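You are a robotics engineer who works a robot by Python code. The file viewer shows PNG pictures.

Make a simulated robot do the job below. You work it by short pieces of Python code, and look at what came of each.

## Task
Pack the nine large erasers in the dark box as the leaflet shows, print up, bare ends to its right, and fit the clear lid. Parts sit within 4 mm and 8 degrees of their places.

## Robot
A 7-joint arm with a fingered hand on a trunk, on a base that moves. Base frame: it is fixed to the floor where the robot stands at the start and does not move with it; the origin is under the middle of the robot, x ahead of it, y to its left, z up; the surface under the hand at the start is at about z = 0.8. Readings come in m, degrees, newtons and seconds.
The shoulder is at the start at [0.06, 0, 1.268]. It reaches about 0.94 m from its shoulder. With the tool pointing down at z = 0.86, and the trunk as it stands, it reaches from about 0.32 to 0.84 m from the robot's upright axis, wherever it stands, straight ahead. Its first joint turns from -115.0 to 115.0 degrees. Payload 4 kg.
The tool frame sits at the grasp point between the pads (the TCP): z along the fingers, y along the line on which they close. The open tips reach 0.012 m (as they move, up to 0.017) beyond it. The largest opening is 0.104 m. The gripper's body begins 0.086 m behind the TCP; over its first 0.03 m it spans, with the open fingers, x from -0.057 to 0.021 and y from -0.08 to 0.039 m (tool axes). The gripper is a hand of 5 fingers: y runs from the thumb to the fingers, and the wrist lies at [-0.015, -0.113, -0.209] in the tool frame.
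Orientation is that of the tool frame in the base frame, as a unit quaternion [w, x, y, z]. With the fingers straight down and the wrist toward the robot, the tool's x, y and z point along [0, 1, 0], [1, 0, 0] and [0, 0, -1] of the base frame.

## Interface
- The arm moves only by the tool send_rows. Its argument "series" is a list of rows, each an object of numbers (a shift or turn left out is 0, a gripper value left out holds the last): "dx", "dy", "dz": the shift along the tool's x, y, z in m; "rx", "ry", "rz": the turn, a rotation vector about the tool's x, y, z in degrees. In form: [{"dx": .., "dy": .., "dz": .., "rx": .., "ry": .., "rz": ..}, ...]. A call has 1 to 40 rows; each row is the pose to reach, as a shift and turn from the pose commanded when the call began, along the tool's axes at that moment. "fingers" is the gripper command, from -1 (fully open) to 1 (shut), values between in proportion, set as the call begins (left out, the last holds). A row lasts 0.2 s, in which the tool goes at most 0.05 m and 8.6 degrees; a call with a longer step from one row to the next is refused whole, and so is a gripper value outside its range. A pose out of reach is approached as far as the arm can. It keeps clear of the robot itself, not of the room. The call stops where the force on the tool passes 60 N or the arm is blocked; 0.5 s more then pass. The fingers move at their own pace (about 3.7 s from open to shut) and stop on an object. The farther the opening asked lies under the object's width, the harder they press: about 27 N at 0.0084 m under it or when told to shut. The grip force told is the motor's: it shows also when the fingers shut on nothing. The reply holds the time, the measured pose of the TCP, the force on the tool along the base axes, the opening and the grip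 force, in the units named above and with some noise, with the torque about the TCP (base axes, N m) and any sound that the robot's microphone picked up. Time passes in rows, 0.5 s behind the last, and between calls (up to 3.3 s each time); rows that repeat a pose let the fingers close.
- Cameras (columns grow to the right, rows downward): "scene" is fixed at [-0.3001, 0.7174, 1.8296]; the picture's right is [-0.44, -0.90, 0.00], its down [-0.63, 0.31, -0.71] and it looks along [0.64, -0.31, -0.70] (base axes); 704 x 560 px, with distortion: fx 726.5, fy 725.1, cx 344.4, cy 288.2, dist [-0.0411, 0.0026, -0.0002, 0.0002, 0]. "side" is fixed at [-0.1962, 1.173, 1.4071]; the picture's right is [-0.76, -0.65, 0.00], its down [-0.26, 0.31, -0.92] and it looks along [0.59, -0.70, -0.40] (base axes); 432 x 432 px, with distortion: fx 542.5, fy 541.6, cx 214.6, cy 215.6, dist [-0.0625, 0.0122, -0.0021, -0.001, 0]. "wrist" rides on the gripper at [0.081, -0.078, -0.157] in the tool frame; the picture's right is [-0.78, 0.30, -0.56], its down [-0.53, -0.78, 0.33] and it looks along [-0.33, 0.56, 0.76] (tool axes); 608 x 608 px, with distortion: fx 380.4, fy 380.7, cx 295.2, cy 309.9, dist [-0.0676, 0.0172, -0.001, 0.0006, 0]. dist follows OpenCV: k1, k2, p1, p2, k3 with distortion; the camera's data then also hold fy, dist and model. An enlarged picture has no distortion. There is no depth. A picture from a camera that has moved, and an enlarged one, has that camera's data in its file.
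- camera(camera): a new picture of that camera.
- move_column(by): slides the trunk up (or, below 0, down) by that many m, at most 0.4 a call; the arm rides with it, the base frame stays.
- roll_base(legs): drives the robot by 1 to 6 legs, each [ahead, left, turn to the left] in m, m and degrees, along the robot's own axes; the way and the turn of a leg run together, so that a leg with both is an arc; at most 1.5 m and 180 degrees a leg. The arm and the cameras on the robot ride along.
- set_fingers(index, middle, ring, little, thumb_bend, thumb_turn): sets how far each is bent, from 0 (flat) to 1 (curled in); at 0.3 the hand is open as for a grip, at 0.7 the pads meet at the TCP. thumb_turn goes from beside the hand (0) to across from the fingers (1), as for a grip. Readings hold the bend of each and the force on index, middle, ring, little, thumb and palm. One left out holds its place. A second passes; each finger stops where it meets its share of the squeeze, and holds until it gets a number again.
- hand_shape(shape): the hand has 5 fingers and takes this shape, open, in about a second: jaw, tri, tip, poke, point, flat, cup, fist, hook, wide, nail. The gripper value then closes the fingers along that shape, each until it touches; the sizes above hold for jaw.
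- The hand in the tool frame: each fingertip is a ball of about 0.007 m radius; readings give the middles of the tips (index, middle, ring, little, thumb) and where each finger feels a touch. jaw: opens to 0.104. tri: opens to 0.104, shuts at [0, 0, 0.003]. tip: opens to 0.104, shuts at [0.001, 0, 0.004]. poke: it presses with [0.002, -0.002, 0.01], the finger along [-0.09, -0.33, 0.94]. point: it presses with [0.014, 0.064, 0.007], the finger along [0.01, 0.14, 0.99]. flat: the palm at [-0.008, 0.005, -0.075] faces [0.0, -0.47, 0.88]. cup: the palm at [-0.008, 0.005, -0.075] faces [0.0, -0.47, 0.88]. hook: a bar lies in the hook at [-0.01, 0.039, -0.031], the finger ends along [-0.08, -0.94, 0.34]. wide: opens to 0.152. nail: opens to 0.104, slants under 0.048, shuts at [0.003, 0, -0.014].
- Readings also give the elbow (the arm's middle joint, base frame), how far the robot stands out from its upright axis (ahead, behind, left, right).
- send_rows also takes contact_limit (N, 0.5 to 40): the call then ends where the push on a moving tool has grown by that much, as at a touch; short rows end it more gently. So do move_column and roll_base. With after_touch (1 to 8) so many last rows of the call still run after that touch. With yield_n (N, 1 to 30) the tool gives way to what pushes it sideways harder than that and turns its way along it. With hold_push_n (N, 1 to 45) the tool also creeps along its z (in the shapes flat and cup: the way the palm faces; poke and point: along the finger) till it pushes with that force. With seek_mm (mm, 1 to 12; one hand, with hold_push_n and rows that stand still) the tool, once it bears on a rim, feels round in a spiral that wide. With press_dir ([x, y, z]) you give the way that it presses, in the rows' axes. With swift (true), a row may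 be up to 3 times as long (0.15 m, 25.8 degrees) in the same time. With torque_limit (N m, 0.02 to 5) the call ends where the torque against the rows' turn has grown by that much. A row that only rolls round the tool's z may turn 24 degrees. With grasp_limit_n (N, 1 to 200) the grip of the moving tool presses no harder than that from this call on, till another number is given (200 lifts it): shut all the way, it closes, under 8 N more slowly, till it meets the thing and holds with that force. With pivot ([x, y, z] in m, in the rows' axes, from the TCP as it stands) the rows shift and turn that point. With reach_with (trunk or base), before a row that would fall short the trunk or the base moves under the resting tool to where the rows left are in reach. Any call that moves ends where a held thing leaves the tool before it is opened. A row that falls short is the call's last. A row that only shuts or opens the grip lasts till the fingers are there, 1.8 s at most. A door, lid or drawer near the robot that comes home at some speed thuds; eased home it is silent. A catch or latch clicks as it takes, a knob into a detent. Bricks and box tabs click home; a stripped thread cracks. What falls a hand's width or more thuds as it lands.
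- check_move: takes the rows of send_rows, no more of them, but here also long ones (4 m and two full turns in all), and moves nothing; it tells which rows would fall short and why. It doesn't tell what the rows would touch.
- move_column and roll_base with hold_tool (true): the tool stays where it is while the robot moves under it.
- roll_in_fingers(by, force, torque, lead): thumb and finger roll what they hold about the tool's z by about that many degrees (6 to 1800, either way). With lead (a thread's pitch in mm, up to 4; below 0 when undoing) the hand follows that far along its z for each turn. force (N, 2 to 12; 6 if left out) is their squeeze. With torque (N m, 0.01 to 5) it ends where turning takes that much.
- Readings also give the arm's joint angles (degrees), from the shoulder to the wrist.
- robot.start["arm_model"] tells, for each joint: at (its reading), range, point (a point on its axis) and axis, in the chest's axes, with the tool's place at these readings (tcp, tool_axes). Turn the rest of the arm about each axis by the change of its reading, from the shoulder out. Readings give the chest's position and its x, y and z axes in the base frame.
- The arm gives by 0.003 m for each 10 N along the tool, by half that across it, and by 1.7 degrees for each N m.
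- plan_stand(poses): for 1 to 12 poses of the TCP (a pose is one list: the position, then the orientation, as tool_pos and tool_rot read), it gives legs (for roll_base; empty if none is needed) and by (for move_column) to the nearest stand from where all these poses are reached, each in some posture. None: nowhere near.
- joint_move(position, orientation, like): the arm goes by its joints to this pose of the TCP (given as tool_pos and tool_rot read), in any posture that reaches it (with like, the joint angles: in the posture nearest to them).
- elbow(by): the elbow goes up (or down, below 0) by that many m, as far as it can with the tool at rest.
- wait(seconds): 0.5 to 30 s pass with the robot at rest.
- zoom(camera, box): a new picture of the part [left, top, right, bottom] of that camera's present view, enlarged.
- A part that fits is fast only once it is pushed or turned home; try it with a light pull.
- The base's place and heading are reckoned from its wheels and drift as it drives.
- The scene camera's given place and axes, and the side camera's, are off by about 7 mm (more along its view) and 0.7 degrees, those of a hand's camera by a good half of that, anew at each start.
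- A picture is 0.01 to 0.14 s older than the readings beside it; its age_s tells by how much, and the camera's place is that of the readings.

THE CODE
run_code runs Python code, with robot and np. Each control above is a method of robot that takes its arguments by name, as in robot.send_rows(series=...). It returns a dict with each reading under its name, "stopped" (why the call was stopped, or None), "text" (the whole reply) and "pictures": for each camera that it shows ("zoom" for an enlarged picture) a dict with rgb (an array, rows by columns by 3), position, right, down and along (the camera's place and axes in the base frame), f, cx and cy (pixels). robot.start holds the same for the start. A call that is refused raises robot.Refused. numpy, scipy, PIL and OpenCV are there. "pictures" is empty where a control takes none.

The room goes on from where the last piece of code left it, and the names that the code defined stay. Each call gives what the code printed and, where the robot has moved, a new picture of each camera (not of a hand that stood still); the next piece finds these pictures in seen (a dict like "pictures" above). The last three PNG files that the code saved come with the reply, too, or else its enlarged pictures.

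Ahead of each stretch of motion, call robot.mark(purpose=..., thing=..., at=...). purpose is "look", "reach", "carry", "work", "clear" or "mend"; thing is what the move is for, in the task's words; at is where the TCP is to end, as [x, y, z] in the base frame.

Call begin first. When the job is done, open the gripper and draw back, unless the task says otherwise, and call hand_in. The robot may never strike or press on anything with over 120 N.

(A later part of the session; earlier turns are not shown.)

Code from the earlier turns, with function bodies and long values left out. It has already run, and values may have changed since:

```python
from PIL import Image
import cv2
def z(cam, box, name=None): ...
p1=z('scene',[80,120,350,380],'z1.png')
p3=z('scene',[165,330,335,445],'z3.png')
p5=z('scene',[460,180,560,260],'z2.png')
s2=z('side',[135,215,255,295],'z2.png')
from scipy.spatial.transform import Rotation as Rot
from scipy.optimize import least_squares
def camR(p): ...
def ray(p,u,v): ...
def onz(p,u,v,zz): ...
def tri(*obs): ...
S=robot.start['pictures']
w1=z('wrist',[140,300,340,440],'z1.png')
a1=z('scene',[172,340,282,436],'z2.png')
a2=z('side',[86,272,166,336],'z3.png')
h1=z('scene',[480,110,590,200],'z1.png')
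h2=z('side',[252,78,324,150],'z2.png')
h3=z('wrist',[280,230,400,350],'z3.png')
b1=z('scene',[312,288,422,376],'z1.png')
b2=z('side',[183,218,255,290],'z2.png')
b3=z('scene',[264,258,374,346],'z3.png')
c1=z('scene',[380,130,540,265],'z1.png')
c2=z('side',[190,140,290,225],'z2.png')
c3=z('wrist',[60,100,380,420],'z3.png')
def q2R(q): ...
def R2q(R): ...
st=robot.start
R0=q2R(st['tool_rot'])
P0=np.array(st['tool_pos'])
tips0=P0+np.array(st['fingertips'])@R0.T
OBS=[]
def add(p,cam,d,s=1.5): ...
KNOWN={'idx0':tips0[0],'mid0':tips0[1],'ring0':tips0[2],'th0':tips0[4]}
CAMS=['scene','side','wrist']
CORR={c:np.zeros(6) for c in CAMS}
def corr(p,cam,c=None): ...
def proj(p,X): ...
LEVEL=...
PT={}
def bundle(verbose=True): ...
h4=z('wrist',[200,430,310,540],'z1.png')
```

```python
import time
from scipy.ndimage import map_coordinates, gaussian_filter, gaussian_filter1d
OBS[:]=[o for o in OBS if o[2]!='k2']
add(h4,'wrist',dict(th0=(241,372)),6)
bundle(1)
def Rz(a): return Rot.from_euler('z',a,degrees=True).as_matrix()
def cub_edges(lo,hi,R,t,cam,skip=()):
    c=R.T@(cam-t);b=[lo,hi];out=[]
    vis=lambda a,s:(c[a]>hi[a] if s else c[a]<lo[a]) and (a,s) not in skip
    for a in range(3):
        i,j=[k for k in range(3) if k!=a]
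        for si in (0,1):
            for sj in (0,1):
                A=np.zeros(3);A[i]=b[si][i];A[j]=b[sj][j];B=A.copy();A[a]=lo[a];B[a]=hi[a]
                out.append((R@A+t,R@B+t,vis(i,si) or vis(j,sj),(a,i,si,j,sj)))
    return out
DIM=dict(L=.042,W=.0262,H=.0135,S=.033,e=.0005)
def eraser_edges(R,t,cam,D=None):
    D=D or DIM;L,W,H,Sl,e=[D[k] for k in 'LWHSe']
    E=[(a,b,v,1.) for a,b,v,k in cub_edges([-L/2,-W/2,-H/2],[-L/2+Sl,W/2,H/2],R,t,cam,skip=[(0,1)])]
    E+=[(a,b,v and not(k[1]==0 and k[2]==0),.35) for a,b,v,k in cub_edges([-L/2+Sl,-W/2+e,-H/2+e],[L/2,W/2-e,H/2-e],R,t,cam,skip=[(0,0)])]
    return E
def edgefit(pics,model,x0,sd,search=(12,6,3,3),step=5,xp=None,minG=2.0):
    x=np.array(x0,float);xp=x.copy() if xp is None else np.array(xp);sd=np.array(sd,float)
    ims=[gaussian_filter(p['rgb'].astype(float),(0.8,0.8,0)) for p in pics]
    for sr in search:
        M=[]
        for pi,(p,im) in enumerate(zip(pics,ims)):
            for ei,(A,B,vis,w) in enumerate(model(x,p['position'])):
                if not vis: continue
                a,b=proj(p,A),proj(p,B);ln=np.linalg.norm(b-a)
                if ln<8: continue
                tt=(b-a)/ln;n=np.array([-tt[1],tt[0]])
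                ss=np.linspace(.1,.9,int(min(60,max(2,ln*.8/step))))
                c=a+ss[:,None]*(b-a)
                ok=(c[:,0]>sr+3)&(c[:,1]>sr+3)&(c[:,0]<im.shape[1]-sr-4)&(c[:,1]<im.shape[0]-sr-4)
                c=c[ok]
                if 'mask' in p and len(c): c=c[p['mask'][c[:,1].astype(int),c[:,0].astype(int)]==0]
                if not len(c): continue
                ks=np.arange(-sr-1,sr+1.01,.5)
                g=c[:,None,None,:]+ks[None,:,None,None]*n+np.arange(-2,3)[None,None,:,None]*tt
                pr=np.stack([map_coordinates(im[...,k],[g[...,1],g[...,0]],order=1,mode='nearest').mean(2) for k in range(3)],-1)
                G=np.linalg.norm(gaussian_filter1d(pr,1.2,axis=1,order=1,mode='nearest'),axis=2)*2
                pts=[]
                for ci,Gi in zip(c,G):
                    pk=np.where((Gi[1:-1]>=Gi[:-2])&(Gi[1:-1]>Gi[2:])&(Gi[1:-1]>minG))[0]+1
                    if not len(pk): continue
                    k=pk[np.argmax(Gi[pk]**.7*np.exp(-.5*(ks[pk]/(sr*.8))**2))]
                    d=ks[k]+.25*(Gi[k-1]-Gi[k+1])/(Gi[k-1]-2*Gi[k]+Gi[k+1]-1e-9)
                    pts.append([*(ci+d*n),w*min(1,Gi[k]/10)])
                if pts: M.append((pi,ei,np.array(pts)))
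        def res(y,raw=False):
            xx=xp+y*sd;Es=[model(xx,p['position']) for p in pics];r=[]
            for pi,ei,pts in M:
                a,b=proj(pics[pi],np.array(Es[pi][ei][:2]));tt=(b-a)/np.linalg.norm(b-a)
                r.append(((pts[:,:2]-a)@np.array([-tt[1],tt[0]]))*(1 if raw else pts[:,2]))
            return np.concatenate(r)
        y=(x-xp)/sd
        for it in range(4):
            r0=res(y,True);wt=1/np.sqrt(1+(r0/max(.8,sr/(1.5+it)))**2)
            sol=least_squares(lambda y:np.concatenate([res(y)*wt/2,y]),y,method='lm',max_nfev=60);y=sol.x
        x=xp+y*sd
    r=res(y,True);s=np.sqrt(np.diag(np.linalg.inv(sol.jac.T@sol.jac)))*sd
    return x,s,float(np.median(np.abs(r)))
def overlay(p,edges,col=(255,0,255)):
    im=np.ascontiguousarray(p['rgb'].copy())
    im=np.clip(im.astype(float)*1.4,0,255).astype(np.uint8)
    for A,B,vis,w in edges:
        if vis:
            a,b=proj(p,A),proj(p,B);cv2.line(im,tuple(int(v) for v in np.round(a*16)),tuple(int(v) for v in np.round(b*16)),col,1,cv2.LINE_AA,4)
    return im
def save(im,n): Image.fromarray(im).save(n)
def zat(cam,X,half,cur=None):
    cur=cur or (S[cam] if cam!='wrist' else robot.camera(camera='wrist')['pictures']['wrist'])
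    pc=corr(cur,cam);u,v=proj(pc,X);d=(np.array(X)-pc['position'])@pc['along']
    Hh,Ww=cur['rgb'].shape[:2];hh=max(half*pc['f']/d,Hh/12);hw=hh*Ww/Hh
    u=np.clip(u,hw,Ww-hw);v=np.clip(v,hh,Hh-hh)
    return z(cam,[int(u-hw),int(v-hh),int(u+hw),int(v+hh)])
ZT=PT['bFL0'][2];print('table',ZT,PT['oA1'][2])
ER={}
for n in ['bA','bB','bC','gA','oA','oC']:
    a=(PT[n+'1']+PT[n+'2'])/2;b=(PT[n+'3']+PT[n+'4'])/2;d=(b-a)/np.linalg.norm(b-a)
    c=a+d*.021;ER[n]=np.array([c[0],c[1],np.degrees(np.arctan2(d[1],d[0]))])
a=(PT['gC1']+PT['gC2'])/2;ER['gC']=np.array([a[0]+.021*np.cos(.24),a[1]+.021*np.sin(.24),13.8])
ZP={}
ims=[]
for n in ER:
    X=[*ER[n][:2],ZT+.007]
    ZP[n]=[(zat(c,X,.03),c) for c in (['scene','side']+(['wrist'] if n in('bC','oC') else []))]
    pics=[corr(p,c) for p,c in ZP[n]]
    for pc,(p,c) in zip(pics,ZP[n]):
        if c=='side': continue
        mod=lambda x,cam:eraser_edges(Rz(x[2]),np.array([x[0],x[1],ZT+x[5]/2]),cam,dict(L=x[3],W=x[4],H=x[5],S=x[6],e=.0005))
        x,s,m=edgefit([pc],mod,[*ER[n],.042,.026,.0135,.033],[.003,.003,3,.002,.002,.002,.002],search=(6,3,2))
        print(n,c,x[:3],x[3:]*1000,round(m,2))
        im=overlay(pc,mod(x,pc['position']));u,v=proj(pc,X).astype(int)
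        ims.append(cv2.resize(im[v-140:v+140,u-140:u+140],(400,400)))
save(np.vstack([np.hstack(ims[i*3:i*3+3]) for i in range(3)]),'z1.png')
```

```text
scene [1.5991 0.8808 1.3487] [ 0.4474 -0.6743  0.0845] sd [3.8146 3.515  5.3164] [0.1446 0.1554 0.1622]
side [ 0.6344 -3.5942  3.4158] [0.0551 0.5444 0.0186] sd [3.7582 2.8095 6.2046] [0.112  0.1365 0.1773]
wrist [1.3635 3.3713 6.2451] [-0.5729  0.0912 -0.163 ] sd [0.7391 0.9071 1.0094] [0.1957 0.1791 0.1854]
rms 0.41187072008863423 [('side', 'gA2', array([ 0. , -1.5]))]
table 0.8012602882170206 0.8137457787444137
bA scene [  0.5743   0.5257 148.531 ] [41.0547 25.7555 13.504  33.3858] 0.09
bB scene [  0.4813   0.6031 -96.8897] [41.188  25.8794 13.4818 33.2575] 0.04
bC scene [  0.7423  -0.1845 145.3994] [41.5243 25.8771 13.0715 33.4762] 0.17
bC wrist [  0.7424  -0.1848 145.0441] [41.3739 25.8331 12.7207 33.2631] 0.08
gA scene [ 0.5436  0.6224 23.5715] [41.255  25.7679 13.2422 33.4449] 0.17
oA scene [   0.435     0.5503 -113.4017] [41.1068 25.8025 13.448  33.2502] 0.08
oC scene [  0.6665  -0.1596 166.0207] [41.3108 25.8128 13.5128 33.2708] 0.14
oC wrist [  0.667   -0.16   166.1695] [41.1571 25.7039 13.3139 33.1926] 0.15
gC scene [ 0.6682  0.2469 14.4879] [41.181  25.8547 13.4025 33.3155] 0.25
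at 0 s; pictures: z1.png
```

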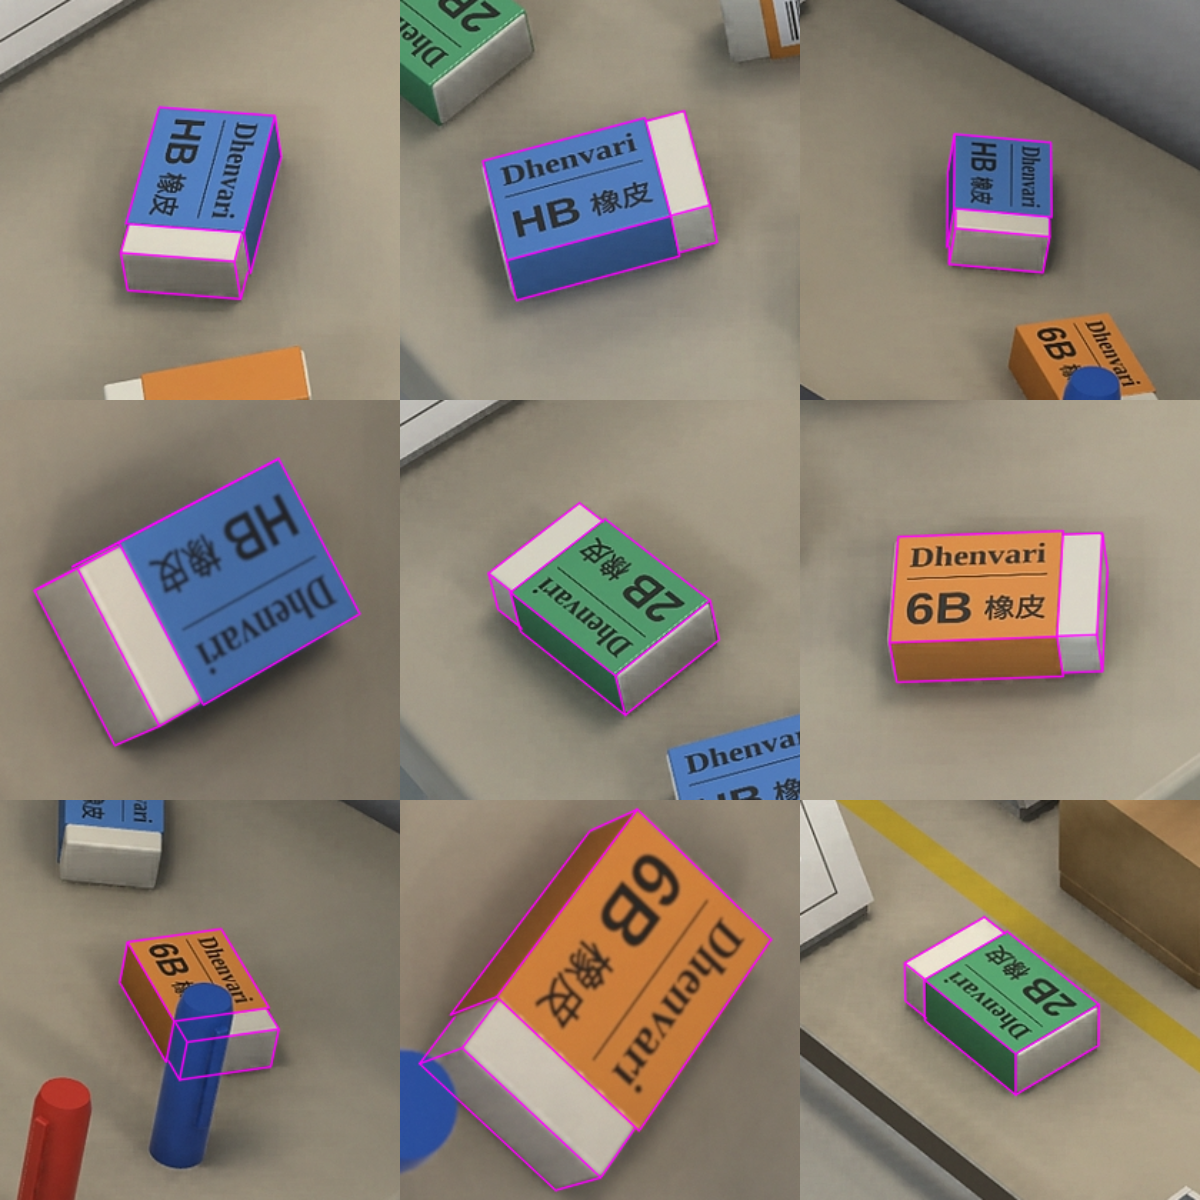

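```python
DIM=dict(L=.0412,W=.0258,H=.0134,S=.0333,e=.0005)
def box_edges(x,cam,zt=None,inner=True):
    zt=ZT if zt is None else zt
    cx,cy,yaw,L,W,H,t=x[:7];R=Rz(yaw);T=np.array([cx,cy,zt])
    E=[(a,b,v,1. if (k[0]!=2 and k[4]==1) else .6) for a,b,v,k in cub_edges([-L/2,-W/2,0],[L/2,W/2,H],R,T,cam) if k[0]!=2]
    E+=[(a,b,inner,.7) for a,b,v,k in cub_edges([-L/2+t,-W/2+t,0],[L/2-t,W/2-t,H],R,T,cam) if k[0]!=2 and k[4]==1]
    return E
c=np.mean([PT[k] for k in ['bFL','bBL','bBR','bFR']],0)
ims=[]
for pcs in ([corr(b1,'scene')],[corr(b2,'side')],[corr(b1,'scene'),corr(b2,'side')]):
    x,s,m=edgefit(pcs,box_edges,[c[0],c[1],-70.3,.1322,.083,.017,.0012],[.003,.003,3,.002,.002,.002,.0005],search=(4,2,2))
    print(x[:3],x[3:]*1000,m)
BOX=x.copy()
save(overlay(pcs[0],box_edges(x,pcs[0]['position'])),'z1.png')
def lid_edges(x,cam):
    cx,cy,yaw,L,W,zz,tl,tw=x[:8];R=Rz(yaw);T=np.array([cx,cy,zz])
    E=[(a,b,True,1.) for a,b,v,k in cub_edges([-L/2,-W/2,-.01],[L/2,W/2,0],R,T,cam) if k[0]!=2 and k[4]==1]
    E+=[(a,b,True,1.) for a,b,v,k in cub_edges([-L/2+tl,-W/2+tw,-.01],[L/2-tl,W/2-tw,0],R,T,cam) if k[0]!=2 and k[4]==1]
    return E
c=np.mean([PT[k] for k in ['lFL','lBL','lBR','lFR']],0)
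l2=zat('side',c,.08)
pcs=[corr(b3,'scene'),corr(l2,'side')]
LID,s,m=edgefit(pcs,lid_edges,[c[0],c[1],-74,.134,.086,c[2],.006,.004],[.003,.003,3,.002,.002,.002,.002,.002],search=(4,2,2))
print(LID,m)
save(np.hstack([overlay(pcs[0],lid_edges(LID,0)),cv2.resize(overlay(pcs[1],[]),(563,563))]),'z2.png')
def Rx(a): return Rot.from_euler('x',a,degrees=True).as_matrix()
def Ry(a): return Rot.from_euler('y',a,degrees=True).as_matrix()
pc=corr(p3,'scene');a=onz(pc,548,246,ZT+.0134);b=onz(pc,543,187,ZT+.0134);d=(b-a)/np.linalg.norm(b-a)
ER['gB']=np.array([*(a+d*.0206)[:2],np.degrees(np.arctan2(d[1],d[0]))])
a=(PT['oB1']+PT['oB4'])/2;b=(PT['oB2']+PT['oB3'])/2;d=(b-a)/np.linalg.norm(b-a)
ER['oB']=np.array([*(a+d*.0206)[:2],np.degrees(np.arctan2(d[1],d[0]))])
ROLL={n:0 for n in ER};ROLL['gB']=180;ROLL['oB']=90
def tab_model(roll):
    hh=DIM['W']/2 if abs(roll)==90 else DIM['H']/2
    return lambda x,cam:eraser_edges(Rz(x[2])@Rx(roll),np.array([x[0],x[1],ZT+hh+(x[3] if len(x)>3 else 0)]),cam)
ims=[]
for n in ER:
    X=[*ER[n][:2],ZT+.007]
    if n not in ZP: ZP[n]=[(zat(c,X,.03),c) for c in ['scene','side']]
    pics=[corr(p,c) for p,c in ZP[n]]
    x,s,m=edgefit(pics,tab_model(ROLL[n]),[*ER[n],0],[.003,.003,3,.002],search=(6,3,2));ER[n]=x[:3]
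    print(n,x,round(m,2),'print normal',(Rz(x[2])@Rx(ROLL[n]))[:,2])
    if n in('gB','oB'):
        pc=pics[0];im=overlay(pc,tab_model(ROLL[n])(x,pc['position']));u,v=proj(pc,X).astype(int);ims.append(im[v-140:v+140,u-140:u+140])
save(np.hstack(ims),'z3.png')
sc,sd_=corr(S['scene'],'scene'),corr(S['side'],'side')
print('leaflet TR',tri((corr(p1,'scene'),504,29),(sd_,116,126)))
print('leaflet BL',onz(corr(p1,'scene'),244,548,ZT),'BR',onz(corr(p1,'scene'),616,327,ZT))
print('leaflet2 TL',tri((sc,304,122),(sd_,126,123)),'TR',tri((sc,448,57),(sd_,195,94)))
print('table',[onz(sc,*uv,ZT) for uv in [(231,467),(574,226),(104,322)]])
print(PT['bc'],PT['rc'],PT['cone'])
```

```text
[  0.522    0.2881 -70.1805] [132.5511  82.8617  17.5942   1.883 ] 0.08852728126108163
[  0.5215   0.2896 -70.16  ] [130.9292  82.9497  17.4325   0.1737] 0.14449976604849477
[  0.5222   0.288  -70.1758] [132.698   82.9245  17.248    1.9254] 0.18406588536725937
[  0.6224   0.3501 -74.1724   0.1343   0.0864   0.8137   0.0059   0.0029] 0.10676841579675424
bA [  0.5747   0.5256 148.6512  -0.0006] 0.15 print normal [0. 0. 1.]
bB [  0.4818   0.6031 -96.95    -0.0006] 0.21 print normal [0. 0. 1.]
bC [  0.7426  -0.1849 145.1394  -0.0008] 0.36 print normal [0. 0. 1.]
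gA [ 0.544   0.6224 23.5923 -0.0005] 0.24 print normal [0. 0. 1.]
oA [   0.4355    0.5503 -113.4106   -0.0005] 0.21 print normal [0. 0. 1.]
oC [  0.6673  -0.1603 166.1478  -0.0008] 0.21 print normal [0. 0. 1.]
gC [ 0.6691  0.2465 14.58   -0.0009] 0.23 print normal [0. 0. 1.]
gB [  0.495    0.4428 -18.912   -0.0004] 0.28 print normal [-0. -0. -1.]
oB [ 0.5107  0.545  77.3498 -0.001 ] 0.35 print normal [ 0.9757 -0.219   0.    ]
leaflet TR (array([0.854 , 0.3011, 1.0681]), [np.float64(0.00013773236812591972), np.float64(0.0001377323681259513)])
leaflet BL [0.603  0.6593 0.8013] BR [0.7144 0.2596 0.8013]
leaflet2 TL (array([0.8767, 0.25  , 1.0637]), [np.float64(0.0017811324324444027), np.float64(0.0017811324324445148)]) TR (array([ 0.9927, -0.1524,  1.0638]), [np.float64(0.00040954218890820824), np.float64(0.0004095421889078803)])
table [array([0.3633, 0.6143, 0.8013]), array([ 0.6159, -0.2774,  0.8013]), array([0.7808, 0.7316, 0.8013])]
[ 0.6273 -0.1256  0.8504] [ 0.6126 -0.0736  0.8504] [0.5038 0.397  0.8273]
at 0 s; pictures: z1.png, z2.png, z3.png
```

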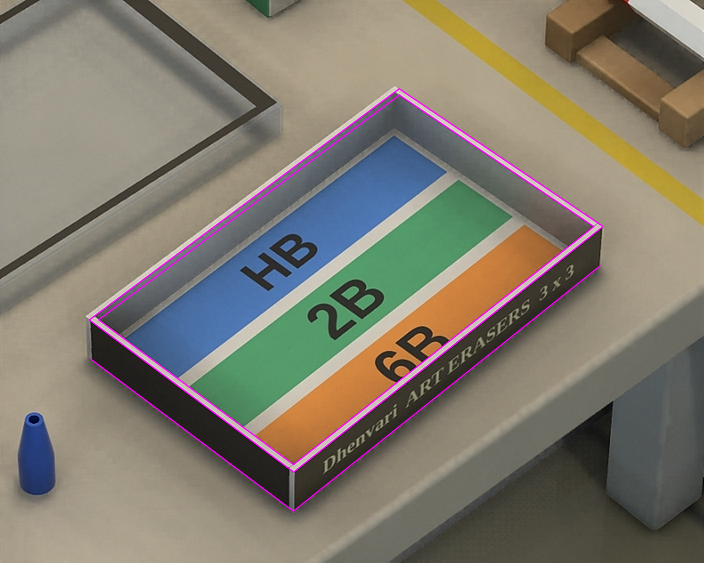

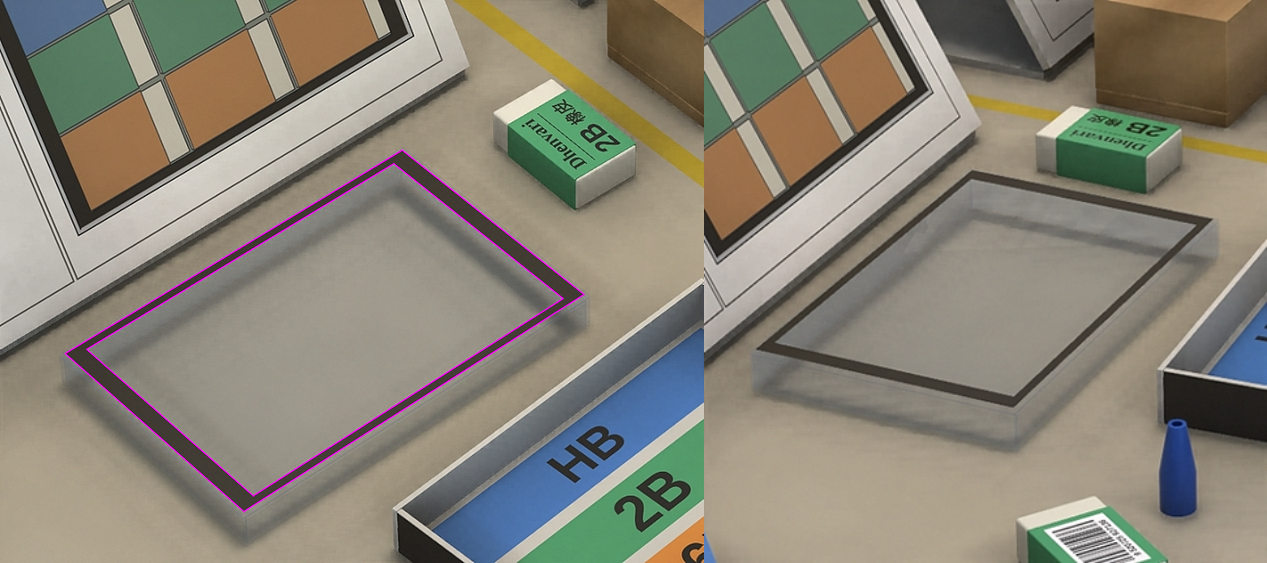

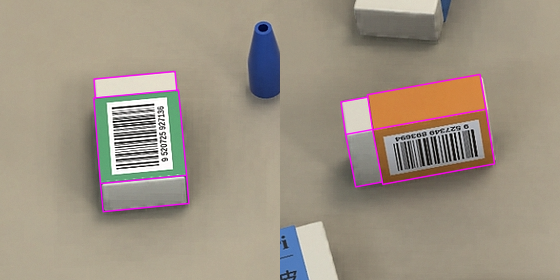

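```python
RD=np.array([[0,1,0],[1,0,0],[0,0,-1.]])
def RT(yaw,b=0,c=0): return Rz(yaw)@RD@Ry(-b)@Rx(c)
def R2ang(R,near=0):
    a,b,c=Rot.from_matrix(RD.T@R).as_euler('ZYX',degrees=True)
    yaw=(-a-near+180)%360-180+near
    return np.array([yaw,-b,c])
LAST=robot.start
def upd(r):
    global LAST; LAST=r; return r
def pose(r=None):
    r=r or LAST
    return np.array([*r['tool_pos'],*R2ang(q2R(r['tool_rot']),20)])
def full(w): return np.array(list(w)+[0]*(6-len(w)),float)
def path(wps,start=None,v=.04,w=7.5,blend=.45,ramp=2.5):
    W=[pose() if start is None else full(start)]+[full(x) for x in wps]
    D=[W[0]];cur=W[0]
    for i in range(1,len(W)):
        if i<len(W)-1:
            l0=np.linalg.norm((W[i]-W[i-1])[:3])+1e-6;l1=np.linalg.norm((W[i+1]-W[i])[:3])+1e-6
            f0=min(blend,2.5*blend*l1/l0);f1=min(blend,2.5*blend*l0/l1)
            a=W[i]+(W[i-1]-W[i])*f0;b=W[i]+(W[i+1]-W[i])*f1
            D+=[cur+(a-cur)*t for t in np.linspace(0,1,30)[1:]]
            D+=[(1-t)**2*a+2*t*(1-t)*W[i]+t*t*b for t in np.linspace(0,1,30)[1:]];cur=b
        else: D+=[cur+(W[i]-cur)*t for t in np.linspace(0,1,30)[1:]]
    D=np.array(D);Rs=Rot.from_matrix([RT(*d[3:]) for d in D])
    ds=np.maximum(np.linalg.norm(np.diff(D[:,:3],axis=0),axis=1)/v,np.degrees((Rs[:-1].inv()*Rs[1:]).magnitude())/w)+1e-9
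    s=np.r_[0,np.cumsum(ds)];n=1
    while True:
        k=np.arange(n)+.5;sp=np.minimum(1,np.minimum(k,n-k)/ramp)
        if sp.sum()>=s[-1]: break
        n+=1
    q=np.cumsum(sp)/sp.sum()*s[-1]
    return np.array([np.interp(q,s,D[:,j]) for j in range(6)]).T
def rows(P,start=None):
    s=pose() if start is None else full(start);R=RT(*s[3:]);out=[]
    for p in P:
        p=full(p);d=R.T@(p[:3]-s[:3]);r=Rot.from_matrix(R.T@RT(*p[3:])).as_rotvec(degrees=True)
        out.append(dict(zip(['dx','dy','dz','rx','ry','rz'],[round(float(x),5) for x in [*d,*r]])))
    return out
def fcmd(w): return float(np.clip(1-2*w/.104,-1,1))
def show(r=None,more=False):
    r=r or LAST
    print('t',r['t'],'stop',r['stopped'],'pose',pose(r),'F',r['wrist_force'],'w',r['gripper_width'],'gf',r['grasp_force'],r['finger forces'],'J',r['joint angles'])
    if more: print(r['text'])
    else:
        ex=[l for l in r['text'].split('\n') if l.split(':')[0] not in robot.start]
        if ex: print('  ',ex)
def go(wps,width=None,v=.04,w=7.5,blend=.45,ramp=2.5,hold=0,**kw):
    P=path(wps,v=v,w=w,blend=blend,ramp=ramp);P=list(P)+[P[-1]]*hold
    assert len(P)<=40,len(P)
    if width is not None: kw['fingers']=fcmd(width)
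    r=upd(robot.send_rows(series=rows(P),**kw));show();print('   rows',len(P),'err',np.round((pose()-P[-1])*[1e3,1e3,1e3,1,1,1],2));return r
def chk(wps,**kw):
    P=path(wps,**kw);print(len(P),robot.check_move(series=rows(P))['text'])
print(pose())
print(robot.check_move(series=rows([[.667,-.16,.89,-14],[.667,-.16,.82,-14],[.667,-.16,.95,-14],[.52,.0,.97,50],[.46,.12,.9,110],[.46,.12,.83,110]]))['text'])
PS=[[.544,.622,.82,23.6],[.575,.526,.82,-31],[.7426,-.185,.82,-35],[.51,.545,.82,77,-35],[.669,.2465,.82,14],[.52,.288,.83,110],[.52,.288,.83,-70],[.4355,.55,.82,66.6],[.495,.443,.82,-19,-30],[.495,.443,.82,-19,55]]
print(robot.plan_stand(poses=[[*p[:3],*R2q(RT(*p[3:]))] for p in PS])['text'])
for i in range(3):
    r=robot.camera(camera='wrist');print(r['text'][:200],r['pictures']['wrist']['position'])
```

```text
[ 0.5891 -0.0859  1.031   0.     -0.      0.1621]
every row is in reach
fingertips at the last pose, as now bent (base frame): [[0.434, 0.173, 0.827], [0.45, 0.18, 0.826], [0.466, 0.186, 0.83], [0.48, 0.189, 0.849], [0.48, 0.065, 0.828]]
legs: [[0.15, 0.15, 0.0]]
by: -0.1
taken [ 0.5119 -0.0036  1.1886]
taken [ 0.5119 -0.0036  1.1886]
taken [ 0.5119 -0.0036  1.1886]
at 0 s; pictures: scene, wrist, side
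```

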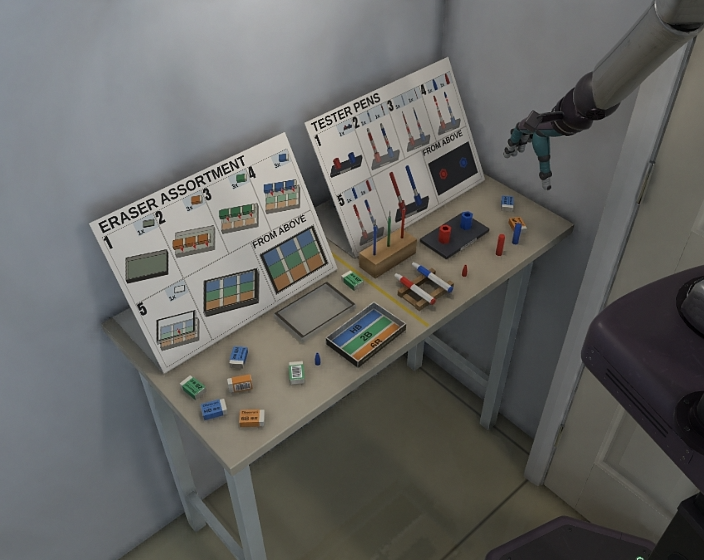

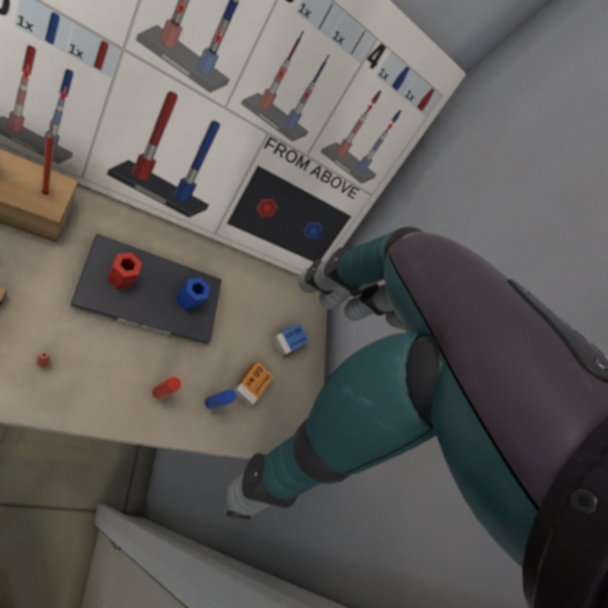

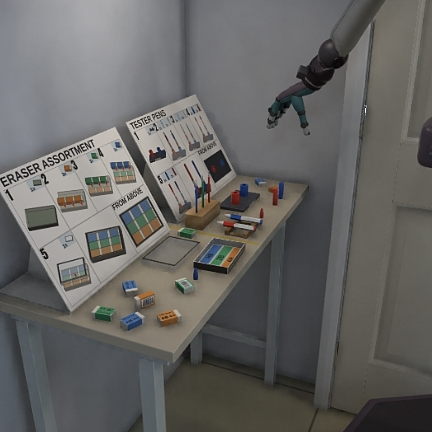

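```python
def vline(a,b):
    (o1,d1),(o2,d2)=ray(*a),ray(*b);t=np.linalg.solve(np.array([d1[:2],-d2[:2]]).T,(o2-o1)[:2]);return (o1+d1*t[0])[:2]
cn=vline((sc,443,30),(sd_,185,50));df=vline((sc,611,200),(sd_,349,150))
print('corner',cn,(cn-[.616,-.277])@[-.27,.962],'doorframe',df,(df-[.616,-.277])@[-.27,.962])
ZT=0.8006
e=ER['oC'];yaw=e[2]-180
robot.mark(purpose='reach',thing='orange eraser',at=[float(e[0]),float(e[1]),0.82])
r=upd(robot.hand_shape(shape='tri'));print(r['fingertips'],r['bend'])
r=go([[e[0],e[1],.93,yaw],[e[0],e[1],.88,yaw]],width=.054,v=.03)
print(r['text']);print(r['pictures'].keys())
```

```text
corner [ 1.0532 -0.1728] -0.01778780465508014 doorframe [ 0.4342 -0.1546] 0.16679740711688534
[[0.0085, 0.0588, 0.0029], [-0.0083, 0.0586, 0.0036], [-0.0253, -0.0077, -0.0496], [-0.0353, -0.0096, -0.0552], [0.0002, -0.0583, 0.0022]] [0.31, 0.3, 0.92, 0.92, 0.3, 0.97]
t 3.9 stop None pose [  0.6654  -0.1603   0.8792 -13.647    0.1609  -0.0193] F [-0.4, 0.1, 0.2] w 0.054 gf 0.1 [0.1, 0.1, 0.0, 0.1, 0.0, 0.0] J [9.2, 70.6, -11.2, 78.6, -50.7, -10.2, 57.2]
   ["joints allow a turn about the tool's z of: [120.0, -10.0]"]
   rows 9 err [-1.94  0.   -0.8   0.21  0.16 -0.02]
t: 3.9
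tool_pos: [0.6654, -0.1603, 0.8792]
tool_rot: [0.001, 0.786, 0.618, -0.001]
wrist_force: [-0.4, 0.1, 0.2]
wrist_torque: [-0.03, 0.02, -0.01]
gripper_width: 0.054
grasp_force: 0.1
shape: tri
bend: [0.49, 0.49, 0.95, 0.96, 0.49, 1.0]
finger forces: [0.1, 0.1, 0.0, 0.1, 0.0, 0.0]
fingertips: [[0.0092, 0.0345, 0.0043], [-0.0091, 0.0342, 0.004], [-0.0249, -0.007, -0.0559], [-0.0362, -0.0098, -0.0622], [0.0004, -0.0355, 0.003]]
joint angles: [9.2, 70.6, -11.2, 78.6, -50.7, -10.2, 57.2]
elbow: [0.3899, -0.0518, 1.3863]
joints allow a turn about the tool's z of: [120.0, -10.0]
trunk travel left (down, up): [-0.848, 0.142]
robot x, y, heading: [0.0001, -0.0002, -0.1]
stands out: [0.732, 0.276, 0.276, 0.276]
chest position: [0.0023, -0.0002, 1.2681]
chest axes: [[1.0, 0.0, -0.0021], [0.0, 1.0, -0.0001], [0.0021, 0.0001, 1.0]]
dict_keys([])
at 4 s; pictures: scene, wrist, side
```

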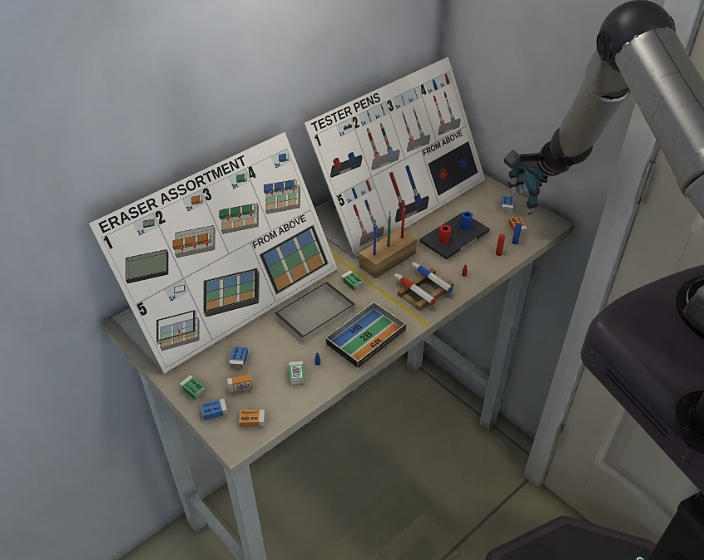

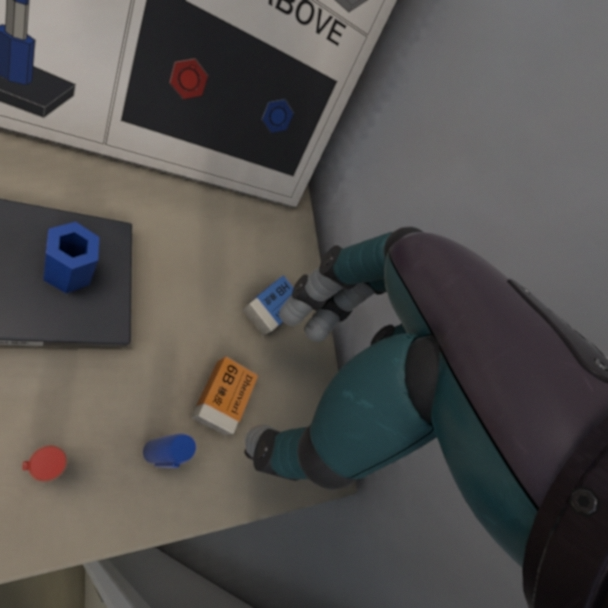

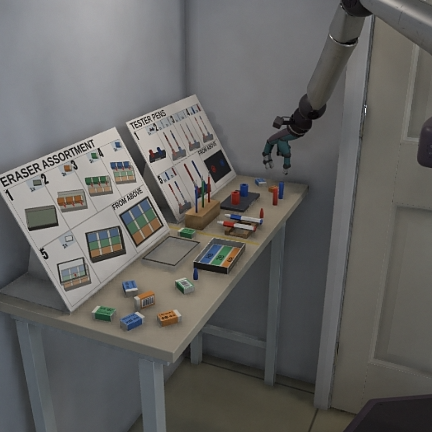

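```python
def tipsW(r=None):
    r=r or LAST; return np.array(r['tool_pos'])+np.array(r['fingertips'])@q2R(r['tool_rot']).T
def drawtips(pc,im,r=None,which=(0,1,4)):
    T=tipsW(r)
    for i in which:
        u=proj(pc,T[i]);d=(T[i]-pc['position'])@pc['along'];rad=(.008 if i==4 else .007)*pc['f']/d
        cv2.circle(im,tuple(int(v) for v in np.round(u*16)),int(rad*16),(0,255,0),1,cv2.LINE_AA,4)
    return im
H1=LAST
wa=z('wrist',[130,270,370,510]);pc=corr(wa,'wrist')
im=drawtips(pc,overlay(pc,tab_model(0)(ER['oC'],pc['position'])+tab_model(0)(ER['bC'],pc['position'])))
cv2.circle(im,tuple(proj(pc,PT['bc']).astype(int)),3,(0,255,0));save(im,'z1.png')
sa=zat('scene',pose()[:3]+[0,0,.0],.05);sb=zat('side',pose()[:3]+[0,0,.0],.05)
save(drawtips(corr(sa,'scene'),overlay(corr(sa,'scene'),[])),'z2.png')
save(cv2.resize(drawtips(corr(sb,'side'),overlay(corr(sb,'side'),[])),None,fx=2,fy=2,interpolation=cv2.INTER_CUBIC),'z3.png')
x,s,m=edgefit([pc],tab_model(0),ER['oC'],[.003,.003,3]);print(x,m,ER['oC'])
x,s,m=edgefit([pc],tab_model(0),[*x,0],[.003,.003,3,.003]);print(x,m)
```

```text
[  0.6654  -0.1596 166.1417] 0.45951854307351675 [  0.6673  -0.1603 166.1478]
[  0.6658  -0.1602 166.0786  -0.0017] 0.1622104844181554
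at 4 s; pictures: z1.png, z2.png, z3.png
```

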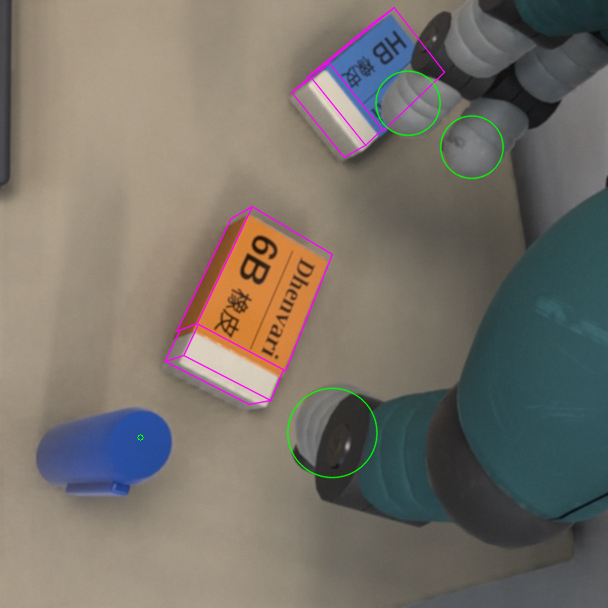

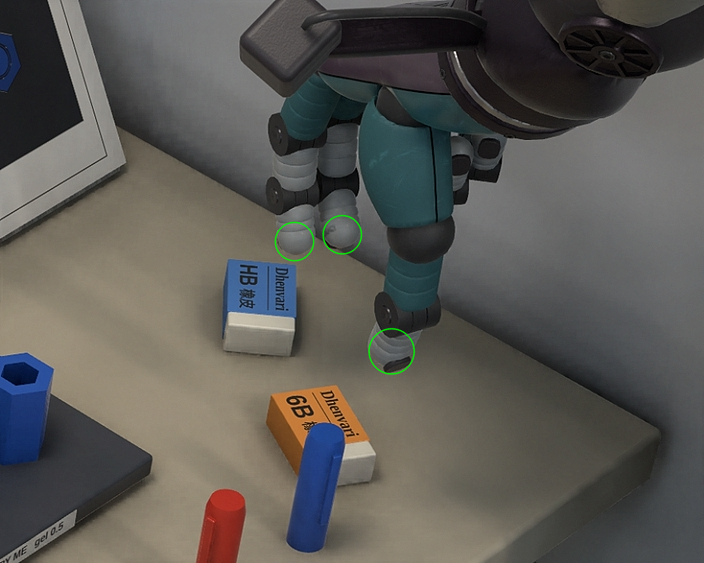

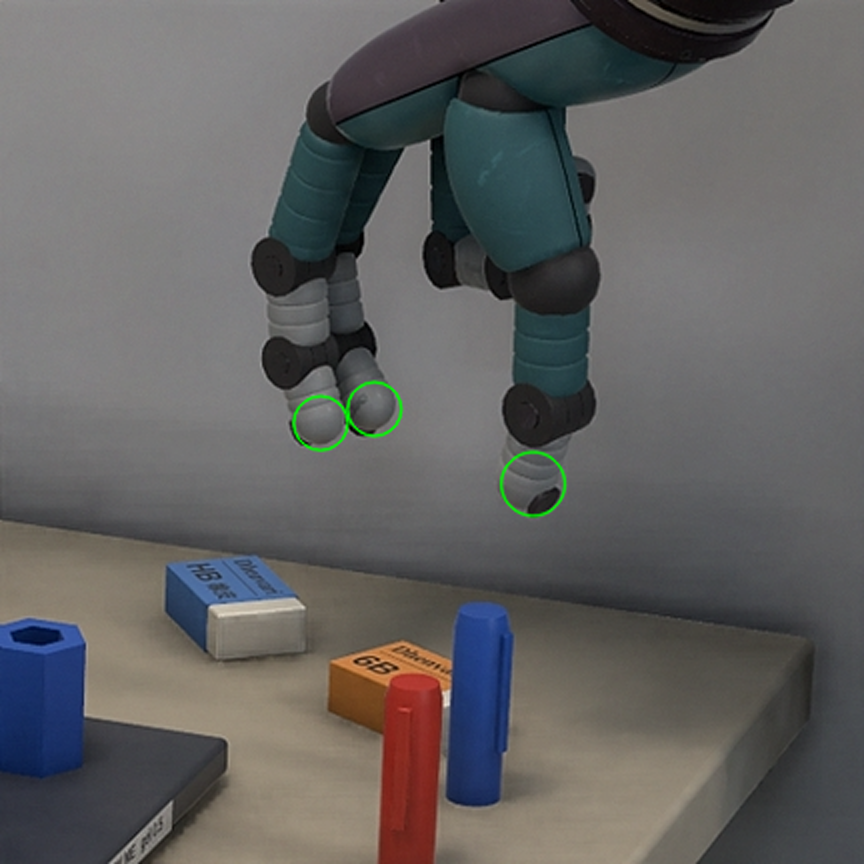

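```python
STAND=0
POSES={}
def regpose(r=None):
    r=r or LAST; POSES.setdefault(r['t'],(np.array(r['tool_pos']),q2R(r['tool_rot']),STAND,np.array(r['fingertips']))); return r['t']
OB=[]
def add2(p,cam,d,s=1.5,r=None):
    k=regpose(r)
    for n,uv in d.items():
        o,dd=ray(p,*uv);c=np.linalg.solve(camR(p),dd);R=camR(p);U,_,Vt=np.linalg.svd(R)
        OB.append(dict(cam=CAMS.index(cam),k=k,n=n,xy=c[:2]/c[2],w=p['f']/s,R=U@Vt,t=np.array(p['position'])))
mp={'idx0':0,'mid0':1,'ring0':2,'th0':4}
for p,cam,n,u,v,s in OBS:
    if n[:2] in ER and n[2:].isdigit(): continue
    if n in('bFL0','bFR0'): continue
    add2(p,cam,{mp.get(n,n):(u,v)},s,robot.start)
def ecorners(R,t):
    L,W,H,Sl=[DIM[k] for k in 'LWHS']
    return np.array([[-L/2,-W/2,H/2],[-L/2,W/2,H/2],[-L/2+Sl,W/2,H/2],[-L/2+Sl,-W/2,H/2]])@R.T+t
def add_er(n,p,cam,r=None,s=.7):
    pc=corr(p,cam);x,sd,m=edgefit([pc],tab_model(0),[*ER[n],0],[.003,.003,3,.004],search=(10,5,3,2))
    if m>.45: print('poor',n,cam,m);return
    uv=proj(pc,ecorners(Rz(x[2]),np.array([x[0],x[1],ZT+DIM['H']/2+x[3]])))
    add2(p,cam,{n+str(i+1):uv[i] for i in range(4)},s,r)
for n in ER:
    if ROLL[n]==0:
        for p,c in ZP[n]: add_er(n,p,c,robot.start)
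add_er('oC',wa,'wrist')
add2(wa,'wrist',{'bc':(138,442),0:(409,104),1:(472,146),4:(335,431)},2)
add2(seen['wrist'],'wrist',dict(pr=(188,78),pb=(277.5,116),k4=(121,121),k3=(294,175.5),hb=(73,243),rc=(48,463)),1)
add2(sa,'scene',{0:(294,239),1:(342,232),4:(391,350)},2)
add2(sb,'side',{0:(159.5,210.5),1:(186.5,203.5),4:(266,241)},1.5)
TS={0:np.zeros(3)}
def Ts(s): return Rot.from_rotvec([0,0,s[2]]).as_matrix(),np.array([s[0],s[1],0])
def corr(p,cam,c=None):
    c=CORR[cam] if c is None else c
    R=camR(p);U,_,Vt=np.linalg.svd(R);R=U@Vt
    q=dict(p);t=np.array(p['position'])+R@c[:3];R2=R@Rot.from_rotvec(c[3:]).as_matrix()
    if cam!='wrist':
        A,b=Ts(TS[STAND]);R2=A.T@R2;t=A.T@(t-b)
    q['position']=t;q['right'],q['down'],q['along']=R2.T
    return q
TOPS=[a+str(i) for a in ['bA','oA','bB','gA','gC','oC','bC'] for i in (1,2,3,4)]
LEVEL=[TOPS,['bFL','bBL','bBR','bFR'],['lFL','lBL','lBR','lFR'],['rc','bc'],['hr','hb']]
PN={}
def bundle(verbose=1,sp=.0003,sr=.1):
    global ZT
    names=sorted({o['n'] for o in OB if isinstance(o['n'],str)});ks=sorted({o['k'] for o in OB});ns=len(TS)
    ci=np.array([o['cam'] for o in OB]);ki=np.array([ks.index(o['k']) for o in OB]);tip=np.array([not isinstance(o['n'],str) for o in OB])
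    pi=np.array([0 if t else names.index(o['n']) for o,t in zip(OB,tip)]);si=np.array([POSES[o['k']][2] for o in OB])
    Rn=np.array([o['R'] for o in OB]);tn=np.array([o['t'] for o in OB]);xy=np.array([o['xy'] for o in OB]);w=np.array([o['w'] for o in OB])
    tcp=np.array([POSES[o['k']][0] for o in OB]);Xt=np.array([POSES[o['k']][0]+POSES[o['k']][1]@POSES[o['k']][3][o['n']] if t else np.zeros(3) for o,t in zip(OB,tip)])
    for n in names:
        if n not in PT:
            o=[o for o in OB if o['n']==n][-1];d=o['R']@[*o['xy'],1];PT[n]=o['t']+d*(.82-o['t'][2])/d[2]
    x0=np.concatenate([CORR[c] for c in CAMS]+[TS[i] for i in range(ns)]+[np.zeros(6*len(ks))]+[PT[n] for n in names])
    i1=18+3*ns;i2=i1+6*len(ks);mv=lambda A,v:np.einsum('nij,nj->ni',A,v);wr=ci==2
    def res(x,raw=False):
        C=x[:18].reshape(3,6);T=x[18:i1].reshape(-1,3);N=x[i1:i2].reshape(-1,6);P=x[i2:].reshape(-1,3)
        R=Rn@Rot.from_rotvec(C[:,3:]).as_matrix()[ci];t=tn+mv(Rn,C[ci,:3])
        A=Rot.from_rotvec(T*[0,0,1]).as_matrix()[si];b=(T*[1,1,0])[si];Q=Rot.from_rotvec(N[:,3:]).as_matrix()[ki]
        f=lambda X:mv(A,mv(Q,X-tcp)+tcp+N[ki,:3])+b
        R=np.where(wr[:,None,None],A@Q@R,R);t=np.where(wr[:,None],f(t),t);X=np.where(tip[:,None],f(Xt),P[pi])
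        c=np.einsum('nji,nj->ni',R,X-t);r=(c[:,:2]/c[:,2:]-xy)*w[:,None]
        if raw: return r
        out=[r.ravel(),(C/(np.array([[1],[1],[.6]])*[.005,.005,.009,.008,.008,.008])).ravel(),T[0]/1e-5,(T[1:]/[.01,.01,.02]).ravel(),(N/([sp]*3+[np.radians(sr)]*3)).ravel()]
        for L in LEVEL:
            zs=np.array([P[names.index(n),2] for n in L if n in names]);out.append((zs-zs.mean())/.0002)
        return np.concatenate(out)
    sol=least_squares(res,x0,loss='soft_l1',f_scale=2,x_scale=.003,max_nfev=60);x=sol.x
    sd=np.sqrt(np.abs(np.diag(np.linalg.pinv(sol.jac.T@sol.jac))))
    for i,c in enumerate(CAMS): CORR[c]=x[6*i:6*i+6].copy()
    for i in range(ns): TS[i]=x[18+3*i:21+3*i].copy()
    for i,n in enumerate(names): PT[n]=x[i2+3*i:i2+3*i+3].copy()
    for i,k in enumerate(ks): PN[k]=x[i1+6*i:i1+6*i+6].copy()
    ZT=float(np.mean([PT[n][2] for n in TOPS]))-DIM['H'];rr=res(x,True)
    for i,c in enumerate(CAMS): print(c,np.round(CORR[c][:3]*1000,2),np.round(np.degrees(CORR[c][3:]),3),'sd',np.round(sd[6*i:6*i+3]*1000,2),np.round(np.degrees(sd[6*i+3:6*i+6]),2))
    print('ZT',round(ZT,4),'sd',round(sd[i2+3*names.index('oA1')+2],4),'TS',TS,'rms',np.sqrt((rr**2).mean()),[(o['cam'],o['k'],o['n'],np.round(r,1)) for o,r in zip(OB,rr) if np.abs(r).max()>2])
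    if verbose>1:
        for k in ks: print(k,np.round(PN[k][:3]*1e3,2),np.round(np.degrees(PN[k][3:]),2))
bundle(2)
pc=corr(wa,'wrist');x,s,m=edgefit([pc],tab_model(0),[*ER['oC'],0],[.003,.003,3,.003]);print(x,m)
x,s,m=edgefit([pc],tab_model(0),x[:3],[.003,.003,3]);print(x,m);ER['oC']=x
print(PT['bc'],RT(x[2]-180).T@(PT['bc']-[x[0],x[1],.814]))
```

```text
scene [ 1.   -3.14  3.33] [ 0.297 -0.643  0.148] sd [3.02 2.79 3.91] [0.11 0.11 0.14]
side [-1.53 -4.91  5.4 ] [0.02  0.649 0.057] sd [3.22 1.92 4.31] [0.07 0.11 0.1 ]
wrist [1.83 2.79 5.02] [-0.636 -0.1   -0.104] sd [0.52 0.61 0.74] [0.14 0.14 0.15]
ZT 0.8015 sd 0.0007 TS {0: array([-0.,  0.,  0.])} rms 0.3753921924388252 []
0.0 [-0.24  0.07 -0.14] [-0.01  0.1  -0.01]
3.9 [ 0.21 -0.06  0.13] [-0.01 -0.07  0.02]
[  0.6655  -0.1592 166.0909  -0.0018] 0.11845663275618708
[  0.665   -0.1585 166.157 ] 0.4409336109786688
[ 0.6263 -0.1247  0.8509] [ 0.0236 -0.0457 -0.0369]
at 4 s; pictures: none, as the robot has not moved
```

```python
r=go([[.6652,-.1592,.8147,-13.9]],v=.014,contact_limit=4)
def look(n,half=.045,roll=None,sv=True):
    roll=ROLL[n] if roll is None else roll
    X=[*ER[n][:2],ZT+.007];p=zat('wrist',X,half);pc=corr(p,'wrist')
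    x4,s,m4=edgefit([pc],tab_model(roll),[*ER[n],0],[.003,.003,3,.003],search=(20,10,5,3))
    x,s,m=edgefit([pc],tab_model(roll),x4[:3],[.003,.003,3],search=(8,4,3))
    print(n,'free',x4,round(m4,2),'on table',x,round(m,2),'in tool',q2R(LAST['tool_rot']).T@(np.array([x[0],x[1],ZT+DIM['H']/2])-pose()[:3])*1000)
    if sv: save(drawtips(pc,overlay(pc,tab_model(roll)(x4,pc['position']))),'z1.png')
    return p,x,x4
wb,x,x4=look('oC')
sa=zat('scene',pose()[:3],.05);sb=zat('side',pose()[:3],.05)
save(drawtips(corr(sa,'scene'),overlay(corr(sa,'scene'),[])),'z2.png')
save(cv2.resize(drawtips(corr(sb,'side'),overlay(corr(sb,'side'),[])),None,fx=2,fy=2,interpolation=cv2.INTER_CUBIC),'z3.png')
```

```text
t 7.0 stop None pose [  0.6661  -0.1566   0.8151 -13.9686  -0.2511  -0.0509] F [1.0, 1.1, -0.7] w 0.054 gf 0.0 [0.0, 0.1, 0.1, 0.0, 0.1, 0.1] J [5.8, 80.8, -16.5, 72.2, -44.1, -14.1, 57.7]
   ["joints allow a turn about the tool's z of: [110.0, -90.0]"]
   rows 8 err [ 0.9   2.6   0.4  -0.07 -0.25 -0.05]
oC free [  0.6664  -0.1579 166.1406  -0.0029] 0.15 on table [  0.6654  -0.1565 166.2755] 1.13 in tool [-0.062  -0.6711  6.8952]
at 7 s; pictures: scene, wrist, side, z1.png, z2.png, z3.png
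```

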